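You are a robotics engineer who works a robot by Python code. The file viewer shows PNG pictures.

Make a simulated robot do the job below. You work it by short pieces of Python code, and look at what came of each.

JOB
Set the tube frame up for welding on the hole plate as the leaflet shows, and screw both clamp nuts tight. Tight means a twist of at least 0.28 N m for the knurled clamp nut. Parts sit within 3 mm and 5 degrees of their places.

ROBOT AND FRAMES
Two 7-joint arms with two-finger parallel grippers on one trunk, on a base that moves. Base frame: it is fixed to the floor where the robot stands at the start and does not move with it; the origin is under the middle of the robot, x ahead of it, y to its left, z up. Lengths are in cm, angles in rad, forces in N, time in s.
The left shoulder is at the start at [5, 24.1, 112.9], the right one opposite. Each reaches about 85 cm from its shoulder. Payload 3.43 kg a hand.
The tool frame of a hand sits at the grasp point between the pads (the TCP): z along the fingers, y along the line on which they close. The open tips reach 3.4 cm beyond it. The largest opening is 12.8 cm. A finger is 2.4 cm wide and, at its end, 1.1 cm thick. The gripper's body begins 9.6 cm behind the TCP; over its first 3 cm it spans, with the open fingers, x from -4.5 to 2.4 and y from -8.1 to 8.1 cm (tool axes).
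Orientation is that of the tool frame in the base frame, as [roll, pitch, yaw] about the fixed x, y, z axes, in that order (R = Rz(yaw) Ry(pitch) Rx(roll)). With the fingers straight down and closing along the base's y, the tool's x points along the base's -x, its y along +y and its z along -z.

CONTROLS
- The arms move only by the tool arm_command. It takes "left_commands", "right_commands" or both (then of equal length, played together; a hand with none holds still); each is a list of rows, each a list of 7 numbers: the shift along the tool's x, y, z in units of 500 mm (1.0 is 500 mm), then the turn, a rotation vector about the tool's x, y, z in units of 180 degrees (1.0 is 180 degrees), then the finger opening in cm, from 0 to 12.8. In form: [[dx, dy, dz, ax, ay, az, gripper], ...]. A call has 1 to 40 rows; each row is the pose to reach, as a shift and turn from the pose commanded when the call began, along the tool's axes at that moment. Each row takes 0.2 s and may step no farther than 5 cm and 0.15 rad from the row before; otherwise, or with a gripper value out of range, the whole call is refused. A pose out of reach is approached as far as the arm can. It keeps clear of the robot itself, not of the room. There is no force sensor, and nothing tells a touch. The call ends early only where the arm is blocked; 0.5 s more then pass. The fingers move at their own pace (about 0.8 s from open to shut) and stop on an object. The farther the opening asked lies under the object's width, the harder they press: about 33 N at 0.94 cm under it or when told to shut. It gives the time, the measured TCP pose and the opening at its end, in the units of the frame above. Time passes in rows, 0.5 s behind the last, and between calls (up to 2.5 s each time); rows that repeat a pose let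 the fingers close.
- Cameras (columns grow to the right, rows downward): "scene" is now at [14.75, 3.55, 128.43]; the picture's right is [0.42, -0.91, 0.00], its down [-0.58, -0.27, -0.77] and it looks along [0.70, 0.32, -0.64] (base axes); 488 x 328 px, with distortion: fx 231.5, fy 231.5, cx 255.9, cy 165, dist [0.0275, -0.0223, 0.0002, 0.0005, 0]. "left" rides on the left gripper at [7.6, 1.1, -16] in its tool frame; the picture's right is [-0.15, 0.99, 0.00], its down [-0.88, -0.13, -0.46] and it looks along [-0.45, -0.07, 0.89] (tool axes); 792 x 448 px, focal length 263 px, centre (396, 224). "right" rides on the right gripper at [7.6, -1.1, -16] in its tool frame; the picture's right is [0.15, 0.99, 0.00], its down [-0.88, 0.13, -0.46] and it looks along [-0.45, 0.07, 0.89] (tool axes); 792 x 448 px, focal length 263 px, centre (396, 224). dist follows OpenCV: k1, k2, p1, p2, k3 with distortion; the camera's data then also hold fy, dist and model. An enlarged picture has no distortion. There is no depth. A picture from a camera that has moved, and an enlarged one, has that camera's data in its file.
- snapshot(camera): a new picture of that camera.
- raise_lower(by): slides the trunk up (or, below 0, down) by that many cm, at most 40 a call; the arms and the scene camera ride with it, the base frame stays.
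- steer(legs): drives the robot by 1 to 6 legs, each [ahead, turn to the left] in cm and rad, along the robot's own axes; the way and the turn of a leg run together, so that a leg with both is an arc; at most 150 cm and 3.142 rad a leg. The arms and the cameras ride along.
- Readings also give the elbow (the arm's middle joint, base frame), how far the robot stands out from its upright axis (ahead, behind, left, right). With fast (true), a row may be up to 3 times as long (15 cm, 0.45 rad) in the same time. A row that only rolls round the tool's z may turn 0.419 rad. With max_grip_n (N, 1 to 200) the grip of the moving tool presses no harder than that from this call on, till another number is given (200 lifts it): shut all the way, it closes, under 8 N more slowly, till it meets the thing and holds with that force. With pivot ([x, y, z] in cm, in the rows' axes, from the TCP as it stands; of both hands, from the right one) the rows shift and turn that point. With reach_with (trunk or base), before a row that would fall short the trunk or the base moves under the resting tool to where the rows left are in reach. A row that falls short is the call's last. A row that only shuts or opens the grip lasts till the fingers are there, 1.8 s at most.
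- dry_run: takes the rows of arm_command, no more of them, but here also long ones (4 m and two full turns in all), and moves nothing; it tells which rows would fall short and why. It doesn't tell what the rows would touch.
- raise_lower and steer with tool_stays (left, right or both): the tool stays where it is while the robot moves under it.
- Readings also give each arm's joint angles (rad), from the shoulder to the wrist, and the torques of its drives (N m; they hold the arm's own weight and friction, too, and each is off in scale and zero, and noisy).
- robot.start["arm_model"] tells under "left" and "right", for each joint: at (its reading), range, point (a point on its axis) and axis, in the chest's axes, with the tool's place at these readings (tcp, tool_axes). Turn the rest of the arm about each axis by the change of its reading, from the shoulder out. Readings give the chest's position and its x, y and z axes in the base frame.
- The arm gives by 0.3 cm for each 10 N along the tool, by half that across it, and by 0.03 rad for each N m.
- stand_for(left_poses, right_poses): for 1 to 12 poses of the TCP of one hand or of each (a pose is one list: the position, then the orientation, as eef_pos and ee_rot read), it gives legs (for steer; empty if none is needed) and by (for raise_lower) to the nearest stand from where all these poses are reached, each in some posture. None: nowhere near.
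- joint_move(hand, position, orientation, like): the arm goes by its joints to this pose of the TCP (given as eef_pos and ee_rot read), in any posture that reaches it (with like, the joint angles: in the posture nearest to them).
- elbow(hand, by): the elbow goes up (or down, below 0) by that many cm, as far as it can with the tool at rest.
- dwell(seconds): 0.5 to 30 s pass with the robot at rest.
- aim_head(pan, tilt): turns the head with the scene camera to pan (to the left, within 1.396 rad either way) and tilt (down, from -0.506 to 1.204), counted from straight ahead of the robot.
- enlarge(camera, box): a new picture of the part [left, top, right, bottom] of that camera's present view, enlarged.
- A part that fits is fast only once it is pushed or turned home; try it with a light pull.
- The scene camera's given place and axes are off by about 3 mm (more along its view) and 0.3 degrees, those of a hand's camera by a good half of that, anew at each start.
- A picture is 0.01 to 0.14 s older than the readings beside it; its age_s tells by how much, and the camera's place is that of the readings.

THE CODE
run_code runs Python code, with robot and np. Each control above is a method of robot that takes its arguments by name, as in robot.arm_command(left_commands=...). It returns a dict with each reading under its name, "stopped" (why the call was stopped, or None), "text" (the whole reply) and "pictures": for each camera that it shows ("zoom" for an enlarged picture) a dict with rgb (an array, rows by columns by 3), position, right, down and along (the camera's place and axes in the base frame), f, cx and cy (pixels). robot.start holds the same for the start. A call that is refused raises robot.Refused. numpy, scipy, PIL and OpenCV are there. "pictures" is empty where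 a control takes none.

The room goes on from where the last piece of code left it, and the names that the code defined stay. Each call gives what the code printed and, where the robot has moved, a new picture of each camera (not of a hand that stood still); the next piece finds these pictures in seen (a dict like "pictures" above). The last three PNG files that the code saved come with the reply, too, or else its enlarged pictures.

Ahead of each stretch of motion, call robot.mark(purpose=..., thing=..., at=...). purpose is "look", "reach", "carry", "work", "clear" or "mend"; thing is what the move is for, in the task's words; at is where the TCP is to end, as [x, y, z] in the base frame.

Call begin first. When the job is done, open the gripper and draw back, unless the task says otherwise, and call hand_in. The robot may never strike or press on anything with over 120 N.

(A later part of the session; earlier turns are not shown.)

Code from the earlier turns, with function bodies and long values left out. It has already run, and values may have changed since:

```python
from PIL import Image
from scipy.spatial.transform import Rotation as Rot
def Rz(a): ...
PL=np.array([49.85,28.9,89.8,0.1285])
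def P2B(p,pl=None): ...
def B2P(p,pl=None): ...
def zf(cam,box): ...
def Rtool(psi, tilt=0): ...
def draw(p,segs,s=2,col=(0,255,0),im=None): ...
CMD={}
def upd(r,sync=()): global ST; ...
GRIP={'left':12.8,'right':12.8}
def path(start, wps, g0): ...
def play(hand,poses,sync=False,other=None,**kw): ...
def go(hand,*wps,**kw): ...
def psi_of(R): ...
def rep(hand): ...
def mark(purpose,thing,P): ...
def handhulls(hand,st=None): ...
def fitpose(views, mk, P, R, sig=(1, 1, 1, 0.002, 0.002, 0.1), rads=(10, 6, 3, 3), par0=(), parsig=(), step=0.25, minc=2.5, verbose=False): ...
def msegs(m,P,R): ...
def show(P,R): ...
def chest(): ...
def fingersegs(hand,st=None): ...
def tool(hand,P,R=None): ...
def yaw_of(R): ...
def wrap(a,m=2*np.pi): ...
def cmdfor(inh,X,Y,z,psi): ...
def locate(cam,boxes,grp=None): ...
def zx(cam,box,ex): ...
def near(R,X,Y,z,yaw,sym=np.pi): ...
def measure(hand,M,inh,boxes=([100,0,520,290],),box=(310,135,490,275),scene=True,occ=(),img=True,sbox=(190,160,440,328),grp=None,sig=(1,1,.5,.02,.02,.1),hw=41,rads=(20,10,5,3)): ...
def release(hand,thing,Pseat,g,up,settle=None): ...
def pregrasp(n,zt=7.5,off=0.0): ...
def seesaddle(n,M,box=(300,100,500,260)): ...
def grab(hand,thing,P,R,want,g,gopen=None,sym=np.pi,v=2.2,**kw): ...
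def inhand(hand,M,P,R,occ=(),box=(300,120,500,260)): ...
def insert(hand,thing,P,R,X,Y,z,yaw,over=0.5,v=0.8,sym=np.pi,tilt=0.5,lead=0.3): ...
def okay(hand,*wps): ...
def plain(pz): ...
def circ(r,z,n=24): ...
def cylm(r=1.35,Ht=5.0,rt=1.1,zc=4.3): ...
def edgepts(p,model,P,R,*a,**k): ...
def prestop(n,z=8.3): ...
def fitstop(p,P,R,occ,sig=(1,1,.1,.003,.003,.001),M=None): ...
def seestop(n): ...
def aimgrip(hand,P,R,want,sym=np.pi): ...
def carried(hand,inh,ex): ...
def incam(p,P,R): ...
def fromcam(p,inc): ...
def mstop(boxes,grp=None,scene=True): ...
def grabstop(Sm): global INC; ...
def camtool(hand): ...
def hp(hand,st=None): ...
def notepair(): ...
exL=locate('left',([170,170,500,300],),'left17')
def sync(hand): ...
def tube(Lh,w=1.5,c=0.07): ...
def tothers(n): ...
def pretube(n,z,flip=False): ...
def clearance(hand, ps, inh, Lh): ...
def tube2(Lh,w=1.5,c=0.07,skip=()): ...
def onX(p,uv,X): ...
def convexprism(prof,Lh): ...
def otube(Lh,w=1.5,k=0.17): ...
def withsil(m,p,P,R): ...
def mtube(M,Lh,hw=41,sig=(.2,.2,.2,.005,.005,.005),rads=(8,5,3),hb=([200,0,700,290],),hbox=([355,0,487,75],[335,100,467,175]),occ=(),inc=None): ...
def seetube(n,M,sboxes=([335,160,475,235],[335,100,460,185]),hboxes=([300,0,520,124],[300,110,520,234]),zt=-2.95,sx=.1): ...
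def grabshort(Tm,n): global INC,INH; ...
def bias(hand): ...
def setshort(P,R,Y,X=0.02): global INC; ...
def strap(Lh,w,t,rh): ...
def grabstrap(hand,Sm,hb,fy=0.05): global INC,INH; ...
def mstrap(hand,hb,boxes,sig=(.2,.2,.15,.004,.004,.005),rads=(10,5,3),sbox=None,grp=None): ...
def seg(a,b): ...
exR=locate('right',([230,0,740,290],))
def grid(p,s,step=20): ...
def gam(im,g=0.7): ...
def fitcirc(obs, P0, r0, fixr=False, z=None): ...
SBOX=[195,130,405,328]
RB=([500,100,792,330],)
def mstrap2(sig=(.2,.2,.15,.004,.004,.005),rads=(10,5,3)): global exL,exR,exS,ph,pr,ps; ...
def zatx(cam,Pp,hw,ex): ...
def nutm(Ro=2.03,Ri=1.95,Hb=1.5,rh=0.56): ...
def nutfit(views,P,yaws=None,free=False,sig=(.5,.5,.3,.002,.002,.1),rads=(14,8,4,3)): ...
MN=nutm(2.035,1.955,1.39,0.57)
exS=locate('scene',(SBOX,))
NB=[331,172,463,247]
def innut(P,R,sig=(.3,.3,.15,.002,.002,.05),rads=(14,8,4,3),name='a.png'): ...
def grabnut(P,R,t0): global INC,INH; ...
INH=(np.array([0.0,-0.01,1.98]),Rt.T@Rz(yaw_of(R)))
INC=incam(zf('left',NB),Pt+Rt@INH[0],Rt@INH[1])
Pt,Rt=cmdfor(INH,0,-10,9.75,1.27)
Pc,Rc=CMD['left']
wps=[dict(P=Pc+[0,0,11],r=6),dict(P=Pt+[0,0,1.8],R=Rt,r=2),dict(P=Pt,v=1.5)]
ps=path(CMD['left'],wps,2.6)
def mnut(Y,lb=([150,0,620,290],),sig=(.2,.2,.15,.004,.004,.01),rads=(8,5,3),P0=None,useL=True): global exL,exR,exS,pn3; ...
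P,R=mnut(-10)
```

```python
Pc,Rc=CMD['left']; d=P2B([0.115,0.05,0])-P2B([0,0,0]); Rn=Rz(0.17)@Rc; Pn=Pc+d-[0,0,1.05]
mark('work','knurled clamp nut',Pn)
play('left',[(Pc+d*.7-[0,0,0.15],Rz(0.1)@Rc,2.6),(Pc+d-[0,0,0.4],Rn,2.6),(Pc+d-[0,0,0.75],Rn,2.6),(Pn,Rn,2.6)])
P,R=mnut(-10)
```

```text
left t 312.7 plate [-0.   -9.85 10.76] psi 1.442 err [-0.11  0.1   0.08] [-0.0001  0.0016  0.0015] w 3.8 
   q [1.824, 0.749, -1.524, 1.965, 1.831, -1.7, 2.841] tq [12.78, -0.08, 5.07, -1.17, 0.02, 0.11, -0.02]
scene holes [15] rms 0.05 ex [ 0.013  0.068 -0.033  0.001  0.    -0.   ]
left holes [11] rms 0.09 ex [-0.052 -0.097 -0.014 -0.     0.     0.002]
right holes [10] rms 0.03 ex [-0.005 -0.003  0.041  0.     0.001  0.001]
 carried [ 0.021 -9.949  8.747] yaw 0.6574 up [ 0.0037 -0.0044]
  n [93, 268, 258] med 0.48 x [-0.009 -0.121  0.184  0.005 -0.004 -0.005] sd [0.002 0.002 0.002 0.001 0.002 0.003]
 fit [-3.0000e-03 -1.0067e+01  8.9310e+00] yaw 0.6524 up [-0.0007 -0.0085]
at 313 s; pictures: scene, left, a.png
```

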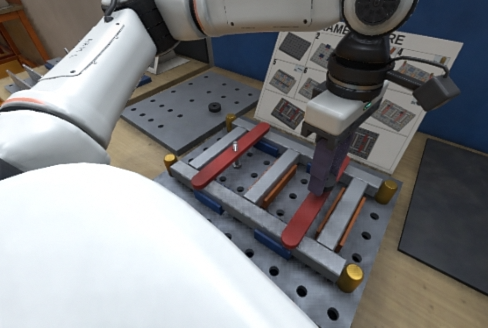

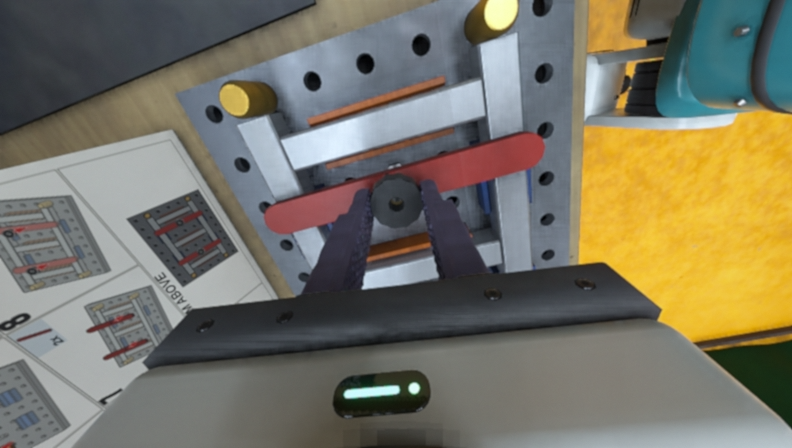

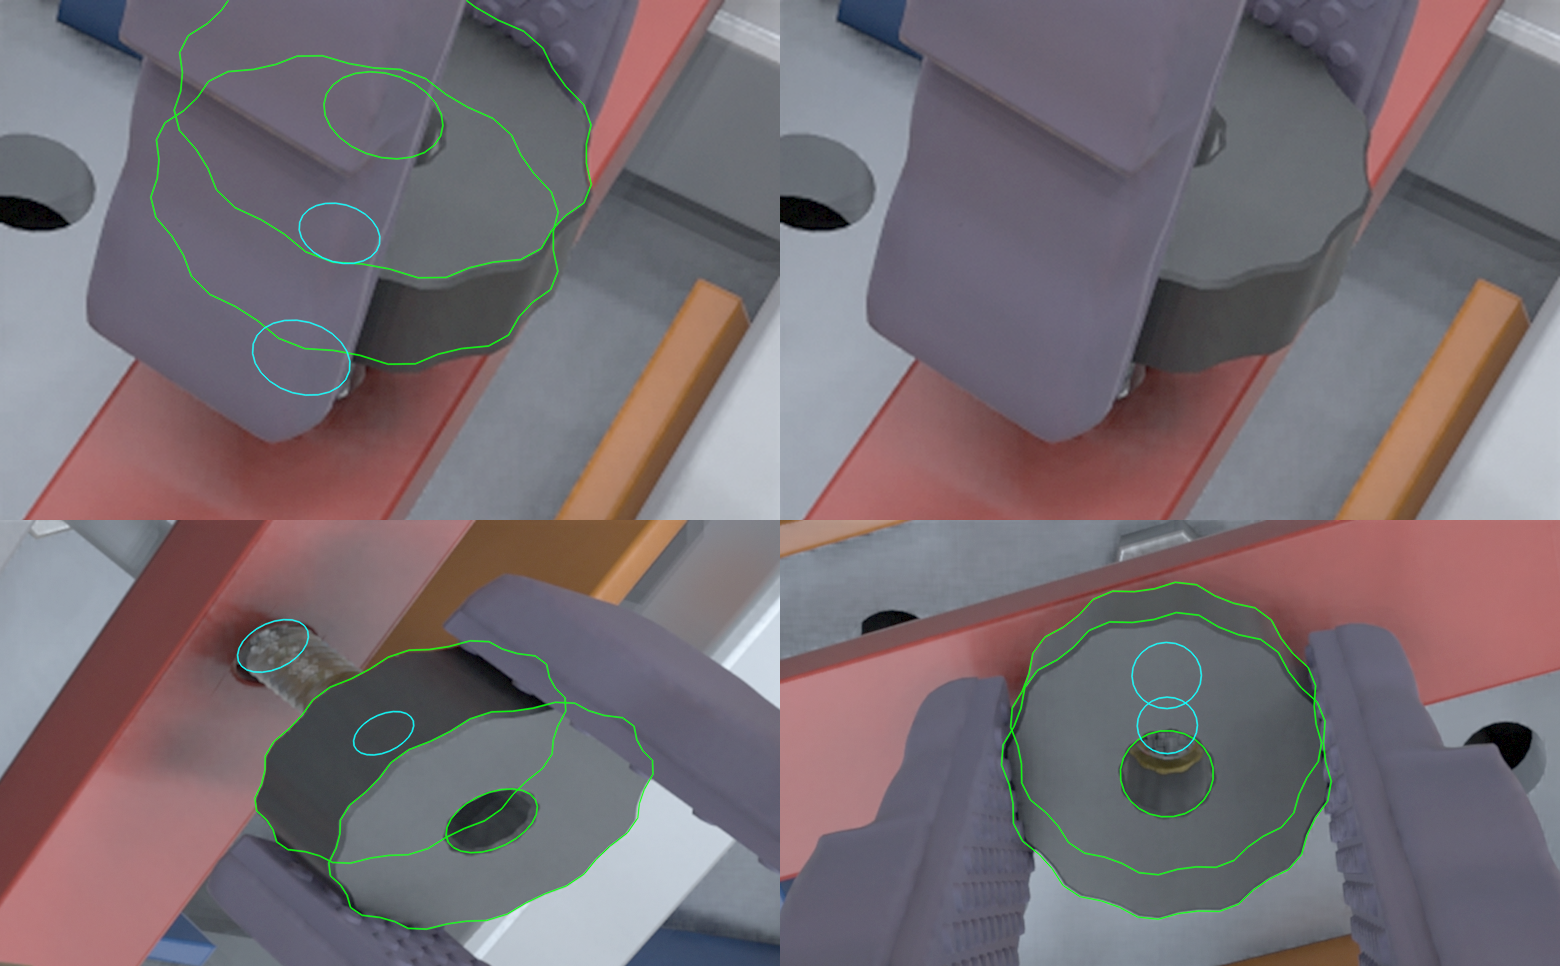

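```python
Pc,Rc=CMD['left']; Pn=Pc-[0,0,0.45]; mark('work','knurled clamp nut',Pn)
play('left',[(Pc-[0,0,0.25],Rc,2.6),(Pn,Rc,2.6)])
P,R=mnut(-10)
Image.fromarray(gam(draw(zf('left',[372,190,420,217]),[],1.5),.55)).save('b.png')
```

```text
left t 313.4 plate [ 0.04 -9.96 10.36] psi 1.439 err [-0.06 -0.01  0.13] [ 0.0013  0.0045 -0.0007] w 3.8 
   q [1.817, 0.747, -1.529, 1.967, 1.824, -1.696, 2.843] tq [13.07, -1.2, 5.16, -1.56, -0.01, 0.48, 0.02]
scene holes [15] rms 0.05 ex [ 0.019  0.077 -0.026  0.001  0.    -0.   ]
left holes [11] rms 0.1 ex [ 0.048 -0.036  0.032 -0.    -0.001 -0.001]
right holes [10] rms 0.04 ex [-0.005  0.009  0.055  0.001  0.002  0.001]
 carried [ 8.000e-03 -9.967e+00  8.337e+00] yaw 0.6572 up [ 0.0044 -0.0052]
  n [105, 246, 258] med 0.48 x [-0.007 -0.115  0.172  0.004 -0.    -0.002] sd [0.002 0.002 0.003 0.001 0.002 0.003]
 fit [ -0.014 -10.08    8.509] yaw 0.6556 up [ 0.0036 -0.0089]
at 313 s; pictures: scene, left, a.png, b.png
```

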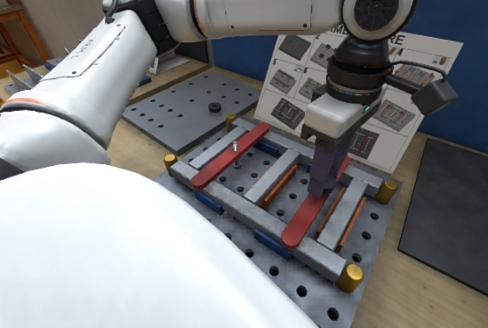

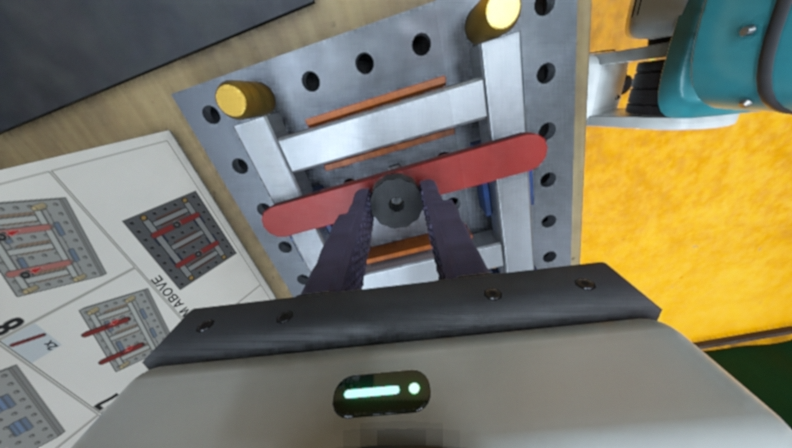

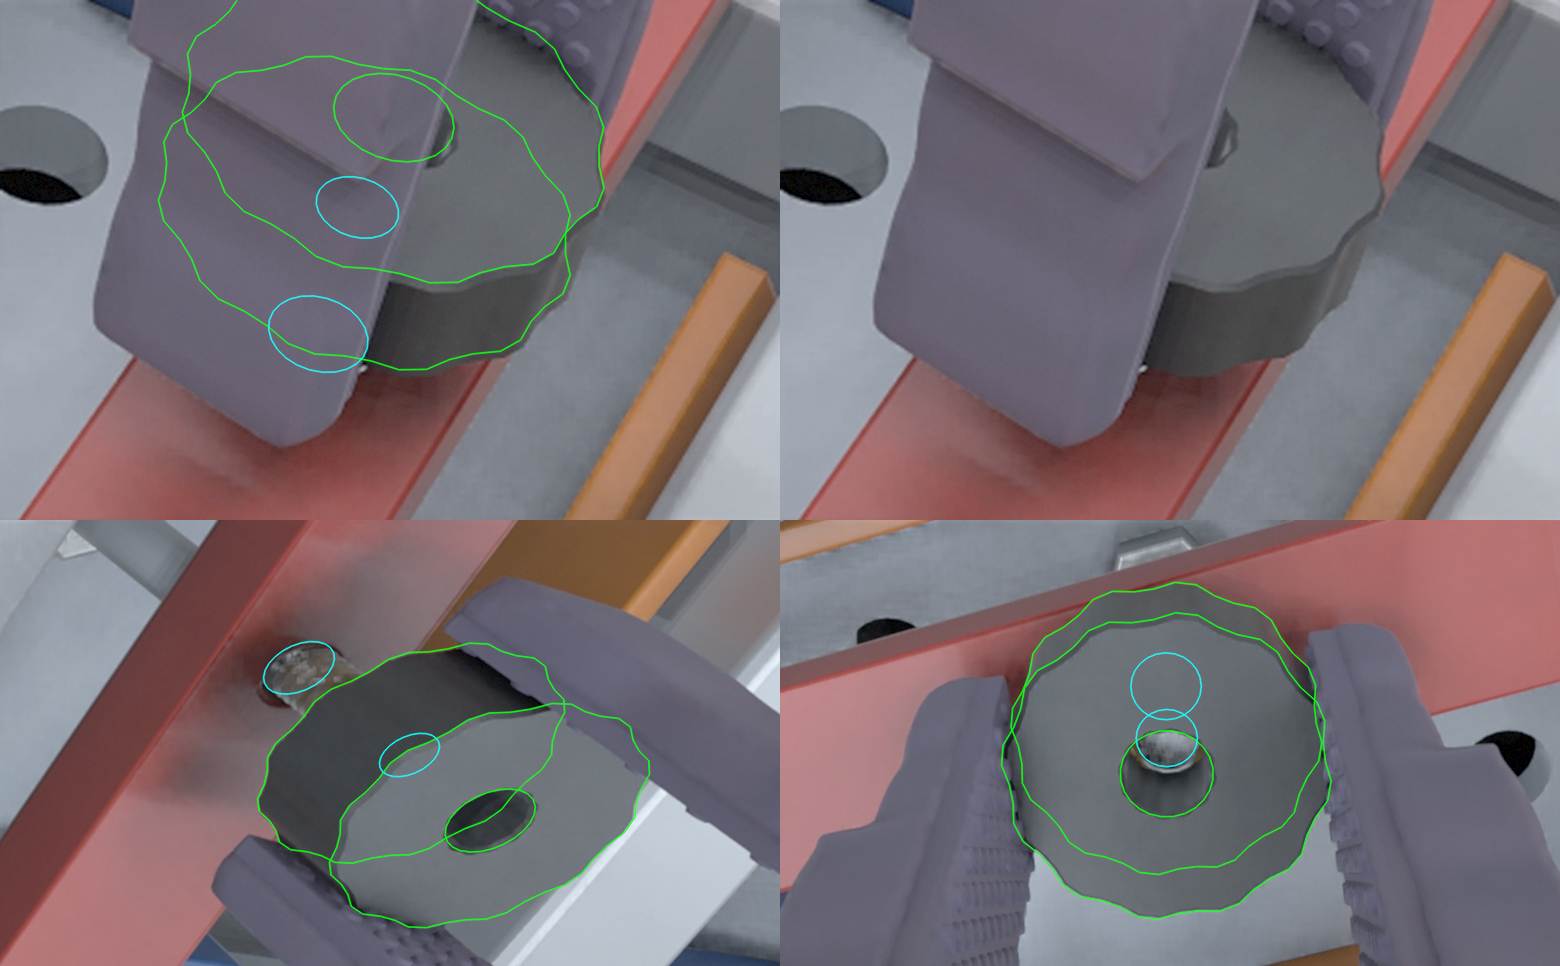

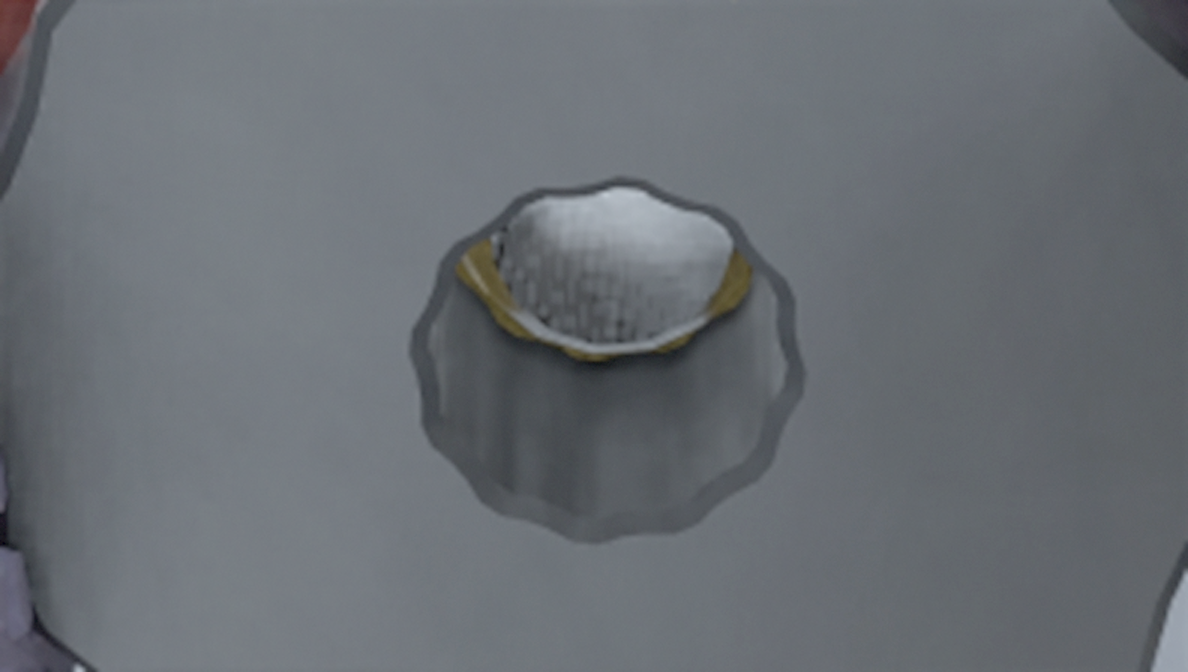

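```python
Pc,Rc=CMD['left']; Pn=Pc-[0,0,0.45]; mark('work','knurled clamp nut',Pn)
play('left',[(Pc-[0,0,0.25],Rc,2.6),(Pn,Rc,2.6)])
P,R=mnut(-10)
Image.fromarray(gam(draw(zf('left',[372,190,420,217]),[],1.5),.55)).save('b.png')
```

```text
left t 314.1 plate [ 0.07 -9.98  9.74] psi 1.438 err [-0.03 -0.04 -0.04] [ 0.004   0.0044 -0.0021] w 3.8 
   q [1.806, 0.749, -1.534, 1.972, 1.813, -1.686, 2.845] tq [12.8, -0.74, 5.28, -1.36, -0.13, 0.85, 0.02]
scene holes [15] rms 0.05 ex [ 0.005  0.07  -0.032  0.001  0.    -0.   ]
left holes [11] rms 0.12 ex [ 0.07   0.055 -0.073  0.001  0.    -0.001]
right holes [10] rms 0.03 ex [0.002 0.01  0.041 0.    0.002 0.001]
 carried [ 8.000e-03 -9.968e+00  7.841e+00] yaw 0.6568 up [ 0.0052 -0.0065]
  n [110, 220, 263] med 0.38 x [-0.007 -0.103  0.122  0.006  0.003  0.003] sd [0.002 0.002 0.003 0.001 0.002 0.003]
 fit [ -0.012 -10.069   7.963] yaw 0.6595 up [ 0.0072 -0.0126]
at 314 s; pictures: scene, left, a.png, b.png
```

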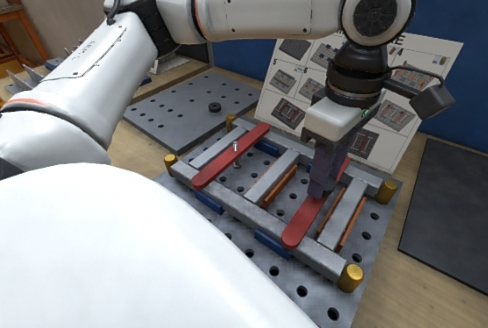

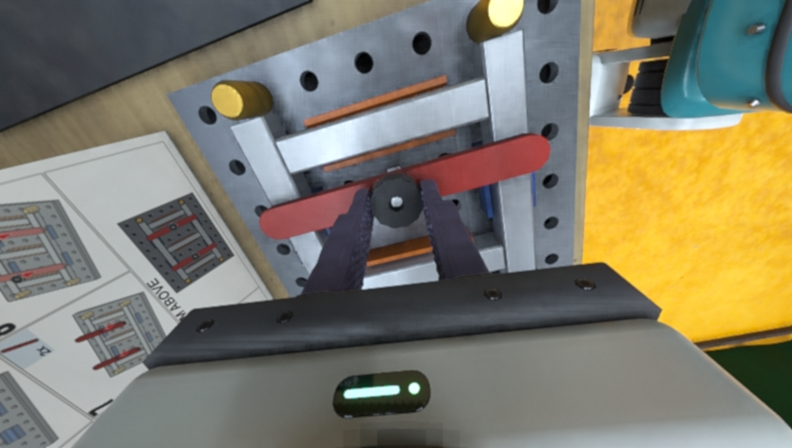

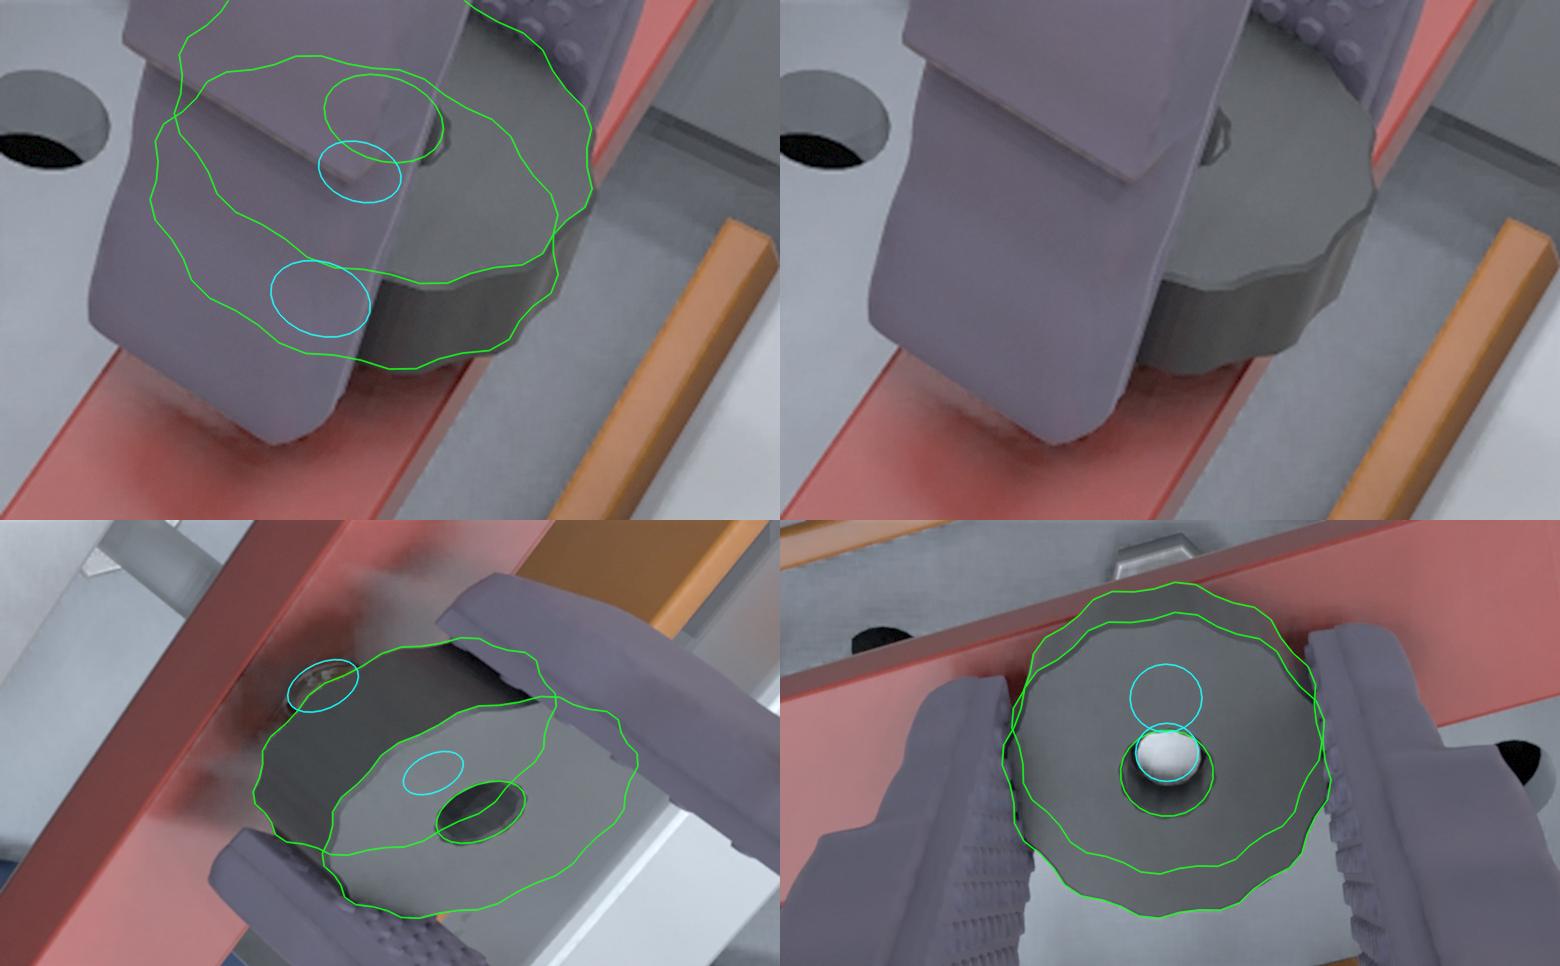

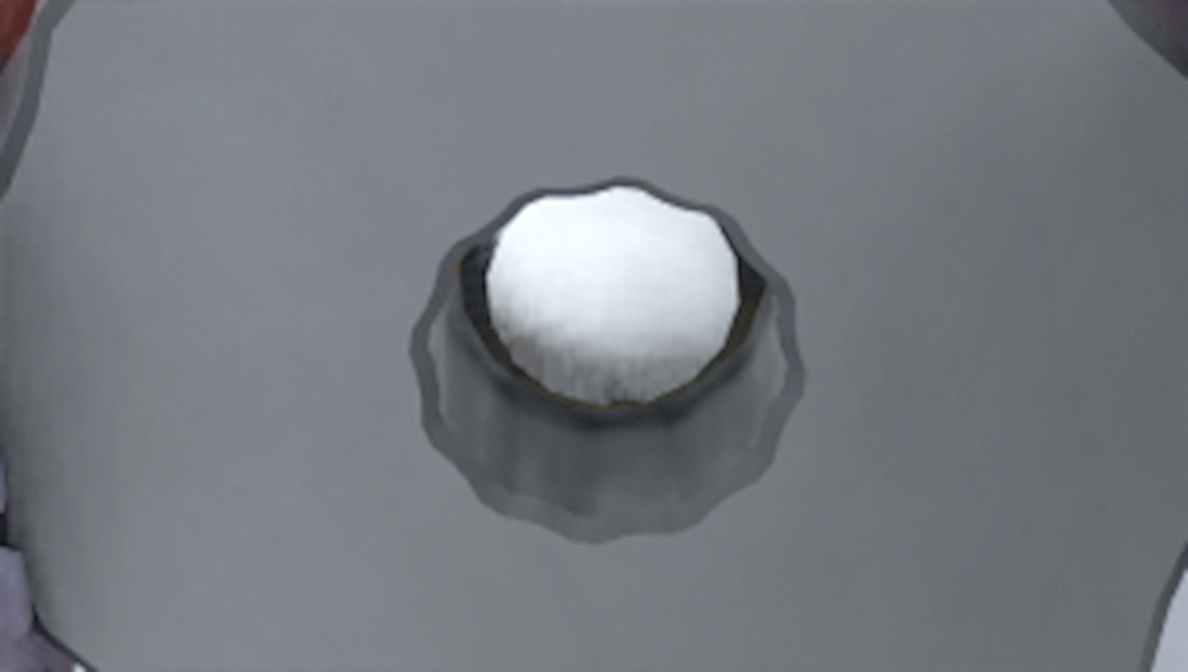

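```python
Pc,Rc=CMD['left']; d=P2B([-0.06,0.035,0])-P2B([0,0,0]); Pn=Pc+d-[0,0,0.5]; mark('work','knurled clamp nut',Pn)
play('left',[(Pc+d*.5-[0,0,0.25],Rc,2.6),(Pn,Rc,2.6)])
P,R=mnut(-10)
Image.fromarray(gam(draw(zf('left',[372,190,420,217]),[],1.5),.55)).save('b.png')
```

```text
left t 314.7 plate [ 0.01 -9.92  9.54] psi 1.439 err [-0.04 -0.    0.26] [-0.0018  0.0001 -0.001 ] w 3.79 
   q [1.801, 0.756, -1.534, 1.979, 1.805, -1.681, 2.845] tq [10.04, -0.66, 3.45, -0.82, -0.1, 0.69, -0.04]
scene holes [15] rms 0.05 ex [ 0.007  0.062  0.02   0.     0.    -0.   ]
left holes [11] rms 0.13 ex [-0.022 -0.012 -0.01  -0.001  0.002  0.   ]
right holes [10] rms 0.03 ex [0.017 0.035 0.072 0.001 0.001 0.   ]
 carried [ 9.000e-03 -9.909e+00  7.572e+00] yaw 0.6573 up [ 0.002 -0.004]
  n [92, 210, 254] med 0.4 x [-0.012 -0.095  0.15   0.005 -0.001  0.012] sd [0.002 0.002 0.003 0.001 0.002 0.003]
 fit [ -0.015 -10.002   7.721] yaw 0.6697 up [ 0.0003 -0.0086]
at 315 s; pictures: scene, a.png, b.png
```

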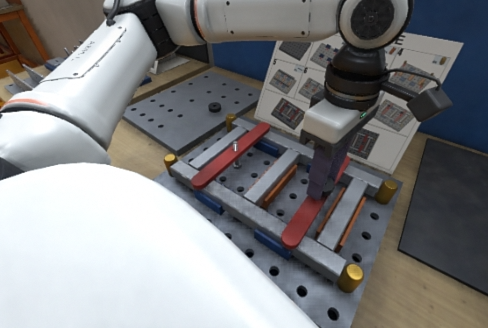

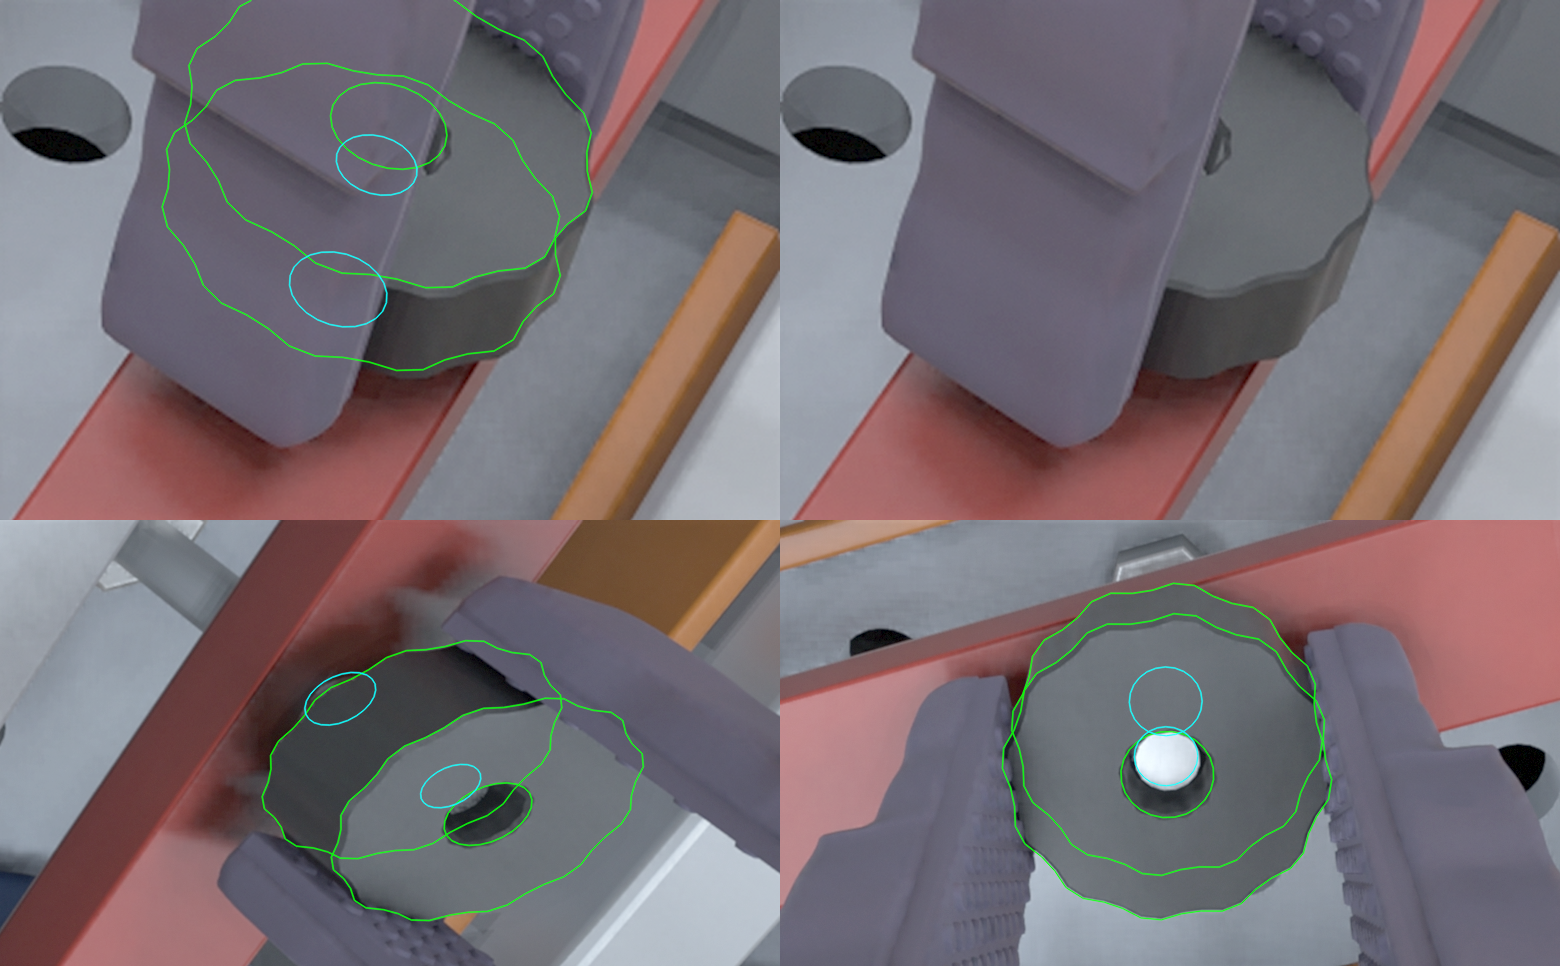

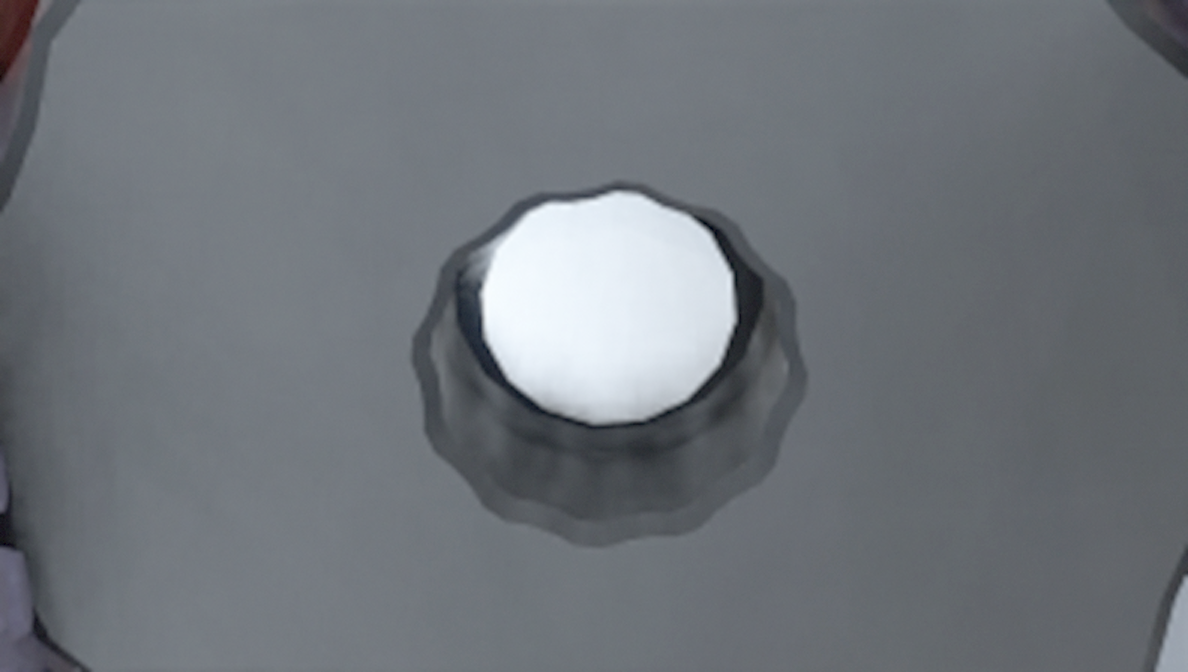

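```python
def rollrows(ang,g,step=0.41):
    n=int(np.ceil(abs(ang)/step+0.9)) if abs(ang)>0.3 else 2
    w=np.ones(n); w[0]=.6; w[-1]=.5
    return [[0,0,0,0,0,float(a/np.pi),g] for a in np.cumsum(w)/w.sum()*ang]
def rows_cmd(rows,**kw):
    r=upd(robot.arm_command(left_commands=rows,**kw)); Pc,Rc=CMD['left']; e=np.array(rows[-1])
    if r.get('stopped'): print(r['text']); sync('left')
    else: CMD['left']=(Pc+Rc@(e[:3]*50),Rc@Rot.from_rotvec(e[3:6]*np.pi).as_matrix())
    GRIP['left']=rows[-1][6]; rep('left'); return r
rows=rollrows(5.66,2.6); print(len(rows),np.diff([0]+[r[5]*np.pi for r in rows]).round(2))
t=robot.dry_run(left_commands=rows)['text']; print(t)
if t.startswith('every row'):
    mark('work','knurled clamp nut',CMD['left'][0]); rows_cmd(rows)
    P,R=mnut(-10,lb=([100,0,700,290],))
    Image.fromarray(gam(draw(zf('left',[372,190,420,217]),[],1.5),.55)).save('b.png')
```

```text
15 [0.24 0.4  0.4  0.4  0.4  0.4  0.4  0.4  0.4  0.4  0.4  0.4  0.4  0.4
 0.2 ]
every row is in reach
left t 318.1 plate [-0.06 -9.95  9.37] psi 2.062 err [-0.11 -0.03  0.09] [-0.0019  0.0026 -0.0014] w 3.79 
   q [1.623, 0.738, -1.325, 1.981, 1.724, -1.812, -2.789] tq [11.53, 0.79, 4.09, -1.33, -0.87, -0.05, -0.05]
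scene holes [15] rms 0.04 ex [ 0.013  0.065 -0.016  0.001  0.    -0.   ]
left holes [13] rms 0.08 ex [-0.127  0.008 -0.037 -0.002  0.007 -0.013]
right holes [10] rms 0.04 ex [0.002 0.012 0.064 0.001 0.001 0.001]
 carried [-0.052 -9.921  7.445] yaw 1.2939 up [ 0.0065 -0.0025]
  n [95, 171, 265] med 0.41 x [ 0.045 -0.081  0.139  0.004 -0.003  0.021] sd [0.002 0.003 0.004 0.002 0.002 0.003]
 fit [ -0.017 -10.006   7.583] yaw 1.3154 up [ 0.0034 -0.0061]
at 318 s; pictures: scene, left, a.png, b.png
```

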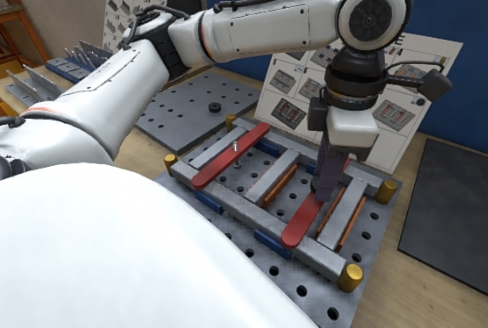

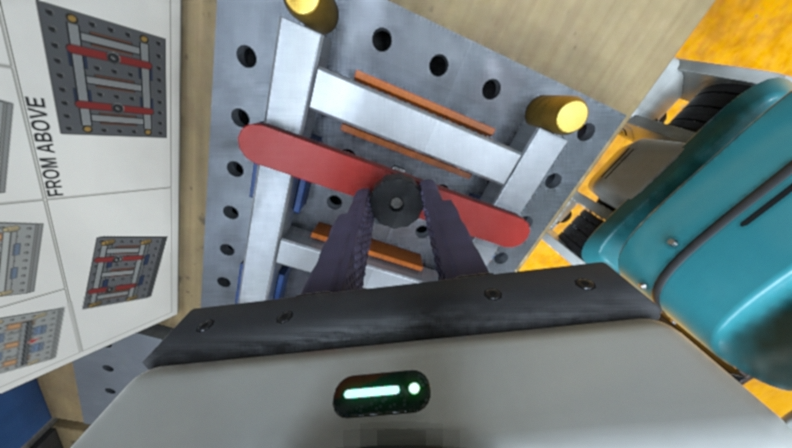

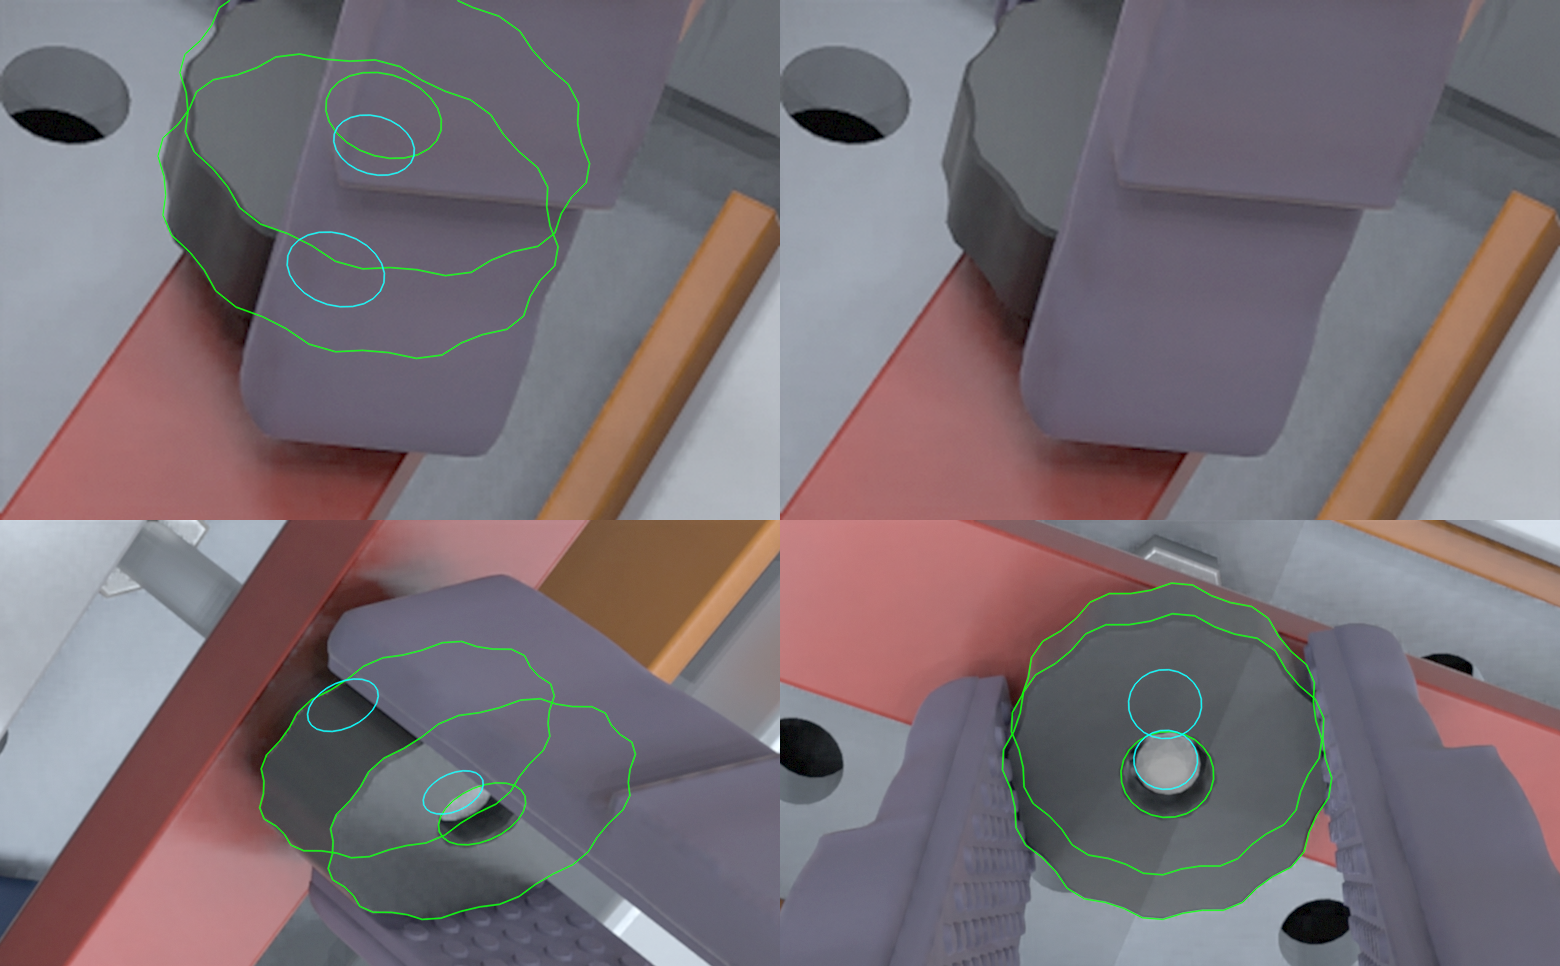

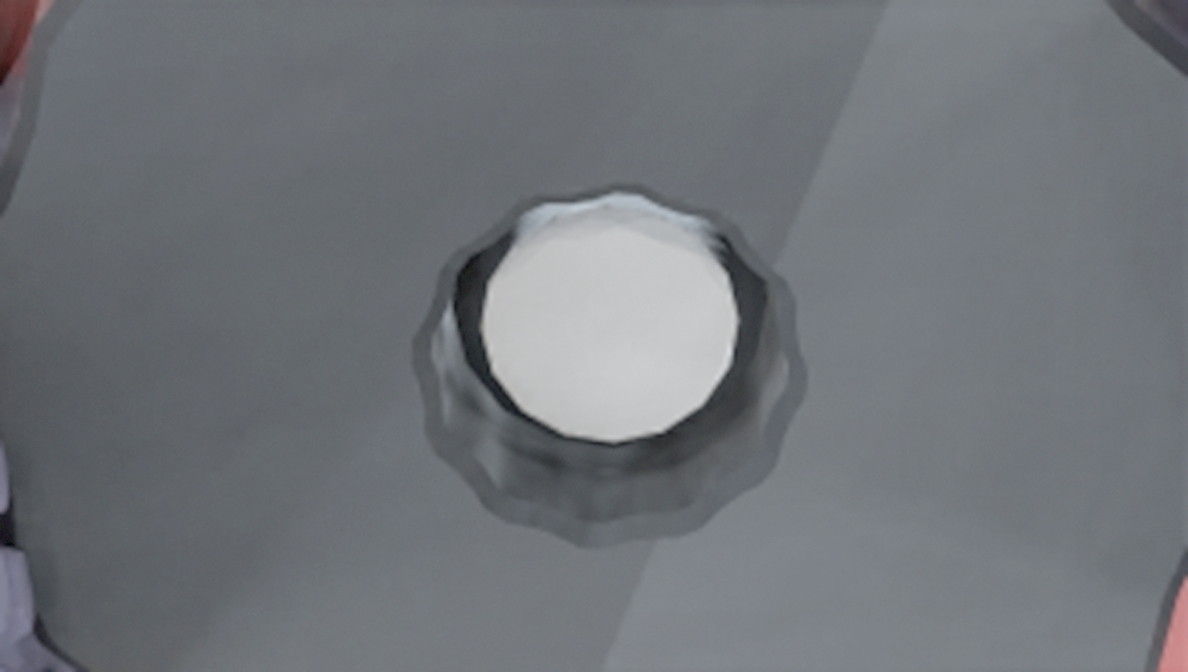

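```python
PITCH=0.15; GO=5.0; GC=2.6
def seg_roll(a0,z0,ang,g,dz=0,step=0.41,shift=(0,0)):
    # rows from (a0,z0); a shift rides on the short first row
    rows=[]; a=a0
    if dz or any(shift):
        a+=np.sign(ang)*min(0.14,abs(ang)); rows.append([shift[0]/50,shift[1]/50,(z0+dz)/50,0,0,a/np.pi,g])
    rest=a0+ang-a
    if abs(rest)>1e-6:
        w=np.ones(int(np.ceil(abs(rest)/step+(0.5 if rows else 0.9))));
        if len(w)>1: w[-1]=.5
        if not rows and len(w)>2: w[0]=.6
        rows+=[[shift[0]/50,shift[1]/50,(z0+dz)/50,0,0,float(x/np.pi),g] for x in a+np.cumsum(w)/w.sum()*rest]
    return rows
def restroke(back,fwd):
    rows=[[0,0,0,0,0,0,GO]]+seg_roll(0,0,-back,GO)+[[0,0,0,0,0,-back/np.pi,GC]]+seg_roll(-back,0,fwd,GC,dz=PITCH*fwd/2/np.pi)
    t=robot.dry_run(left_commands=rows)['text']; assert t.startswith('every row'),t
    mark('work','knurled clamp nut',CMD['left'][0]-[0,0,PITCH*fwd/2/np.pi]); return rows_cmd(rows)
def holepic(name='b.png'): Image.fromarray(gam(draw(zf('left',[372,190,420,217]),[],1.5),.55)).save(name)
r=restroke(10*np.pi/6,10*np.pi/6)
P,R=mnut(-10,lb=([100,0,700,290],)); holepic()
```

```text
left t 325.7 plate [ 0.05 -9.93  9.06] psi 2.060 err [ 0.01 -0.02 -0.1 ] [ 0.0029 -0.0024 -0.0031] w 3.63 
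   q [1.623, 0.737, -1.332, 1.984, 1.717, -1.806, -2.787] tq [12.92, 1.4, 5.2, -1.02, -0.53, -0.28, -0.06]
scene holes [15] rms 0.03 ex [-0.003  0.064 -0.029  0.001  0.001 -0.   ]
left holes [13] rms 0.08 ex [ 0.044 -0.055 -0.044 -0.001  0.003 -0.001]
right holes [10] rms 0.04 ex [0.01  0.021 0.044 0.    0.002 0.   ]
 carried [-6.0000e-03 -1.0007e+01  7.0940e+00] yaw 1.2800 up [ 0.0028 -0.0055]
  n [70, 68, 117] med 0.64 x [-0.088 -0.037  0.042  0.002 -0.003  0.017] sd [0.003 0.005 0.007 0.003 0.003 0.005]
 fit [ -0.098 -10.033   7.136] yaw 1.2972 up [-0.0002 -0.0074]
at 326 s; pictures: scene, left, a.png, b.png
```

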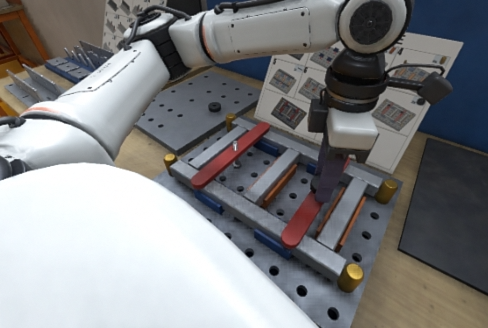

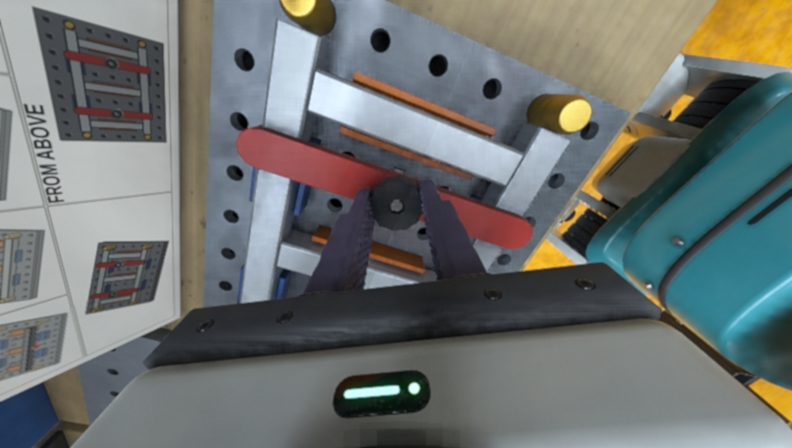

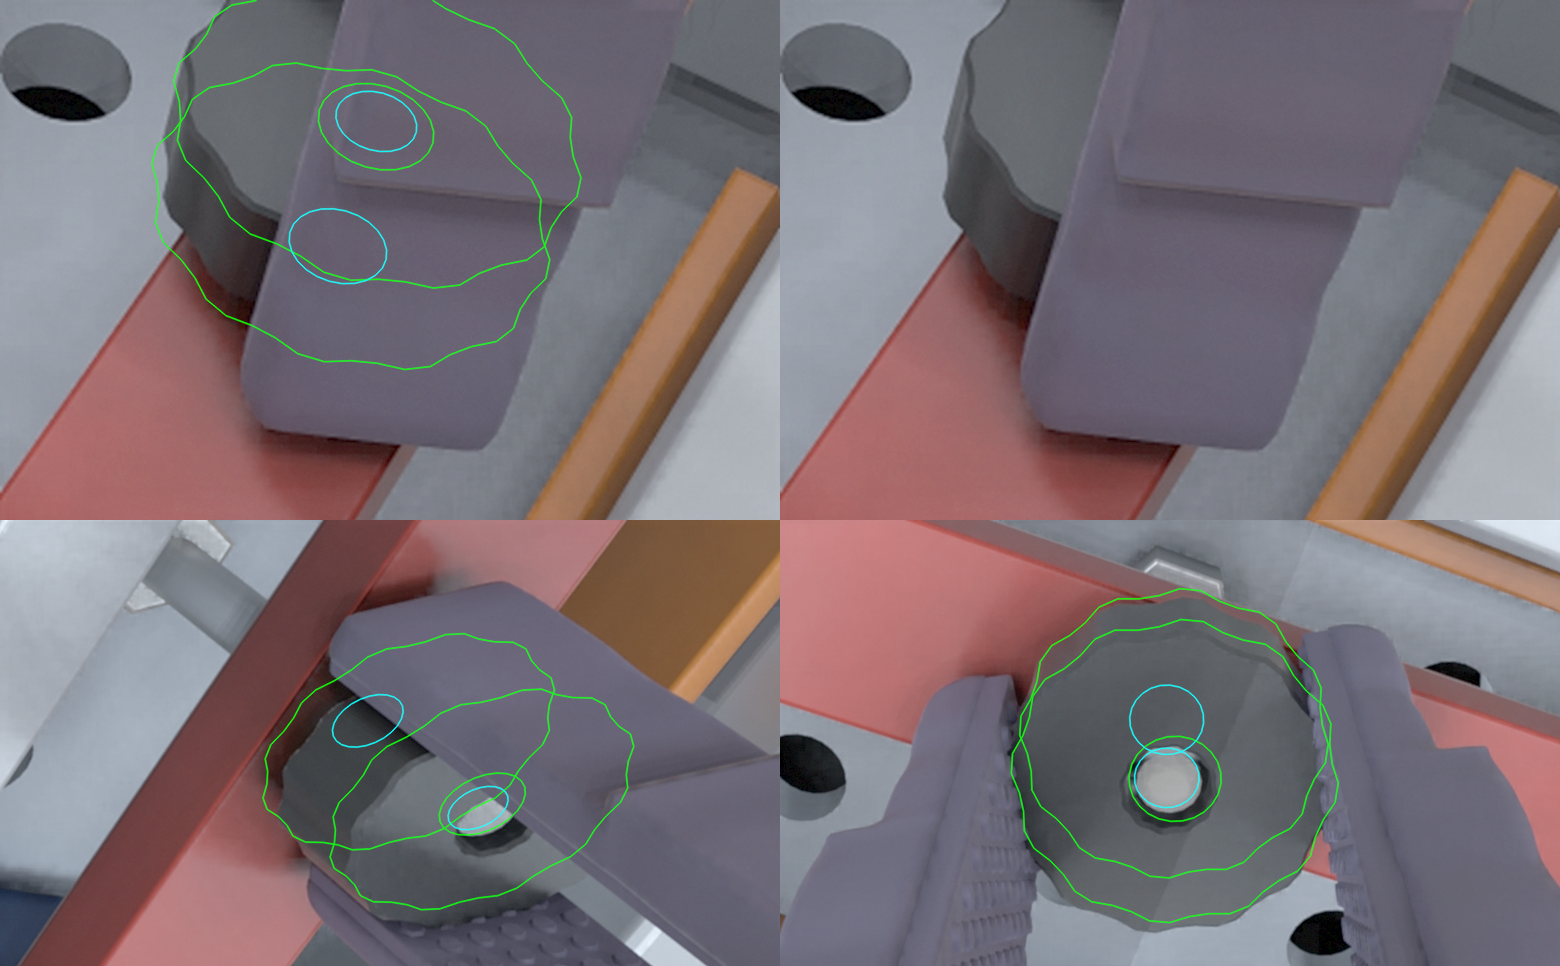

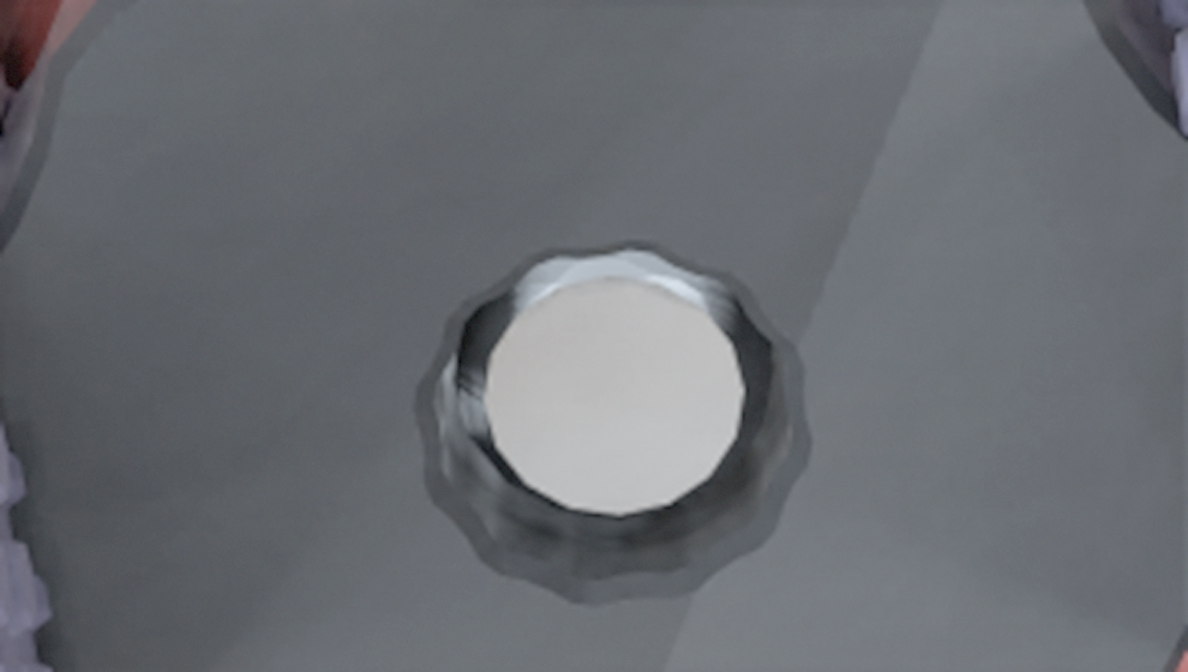

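```python
def restroke(back,fwd,dz=None,up=0.0):
    dz=PITCH*fwd/2/np.pi if dz is None else dz
    rows=[[0,0,0,0,0,0,GO]]+seg_roll(0,0,-back,GO,dz=-up)+[[0,0,-up/50,0,0,-back/np.pi,GC]]+seg_roll(-back,-up,fwd,GC,dz=dz)
    t=robot.dry_run(left_commands=rows)['text']; assert t.startswith('every row'),t
    mark('work','knurled clamp nut',CMD['left'][0]-[0,0,dz-up]); return rows_cmd(rows)
r=restroke(10*np.pi/6,10*np.pi/6,dz=0)
holepic(); Image.fromarray(gam(draw(zatx('scene',[0,-10,5.5],30,locate('scene',(SBOX,))),[],2),.6)).save('a.png')
```

```text
left t 333.6 plate [-0.01 -9.91  8.99] psi 2.061 err [-0.05  0.   -0.16] [ 0.0028 -0.0006 -0.0024] w 3.88 
   q [1.604, 0.737, -1.321, 1.99, 1.705, -1.81, -2.786] tq [17.01, 1.61, 7.27, -1.72, -0.62, -0.37, -0.02]
scene holes [15] rms 0.08 ex [-0.011  0.062 -0.024  0.001  0.001 -0.   ]
at 334 s; pictures: scene, b.png, a.png
```

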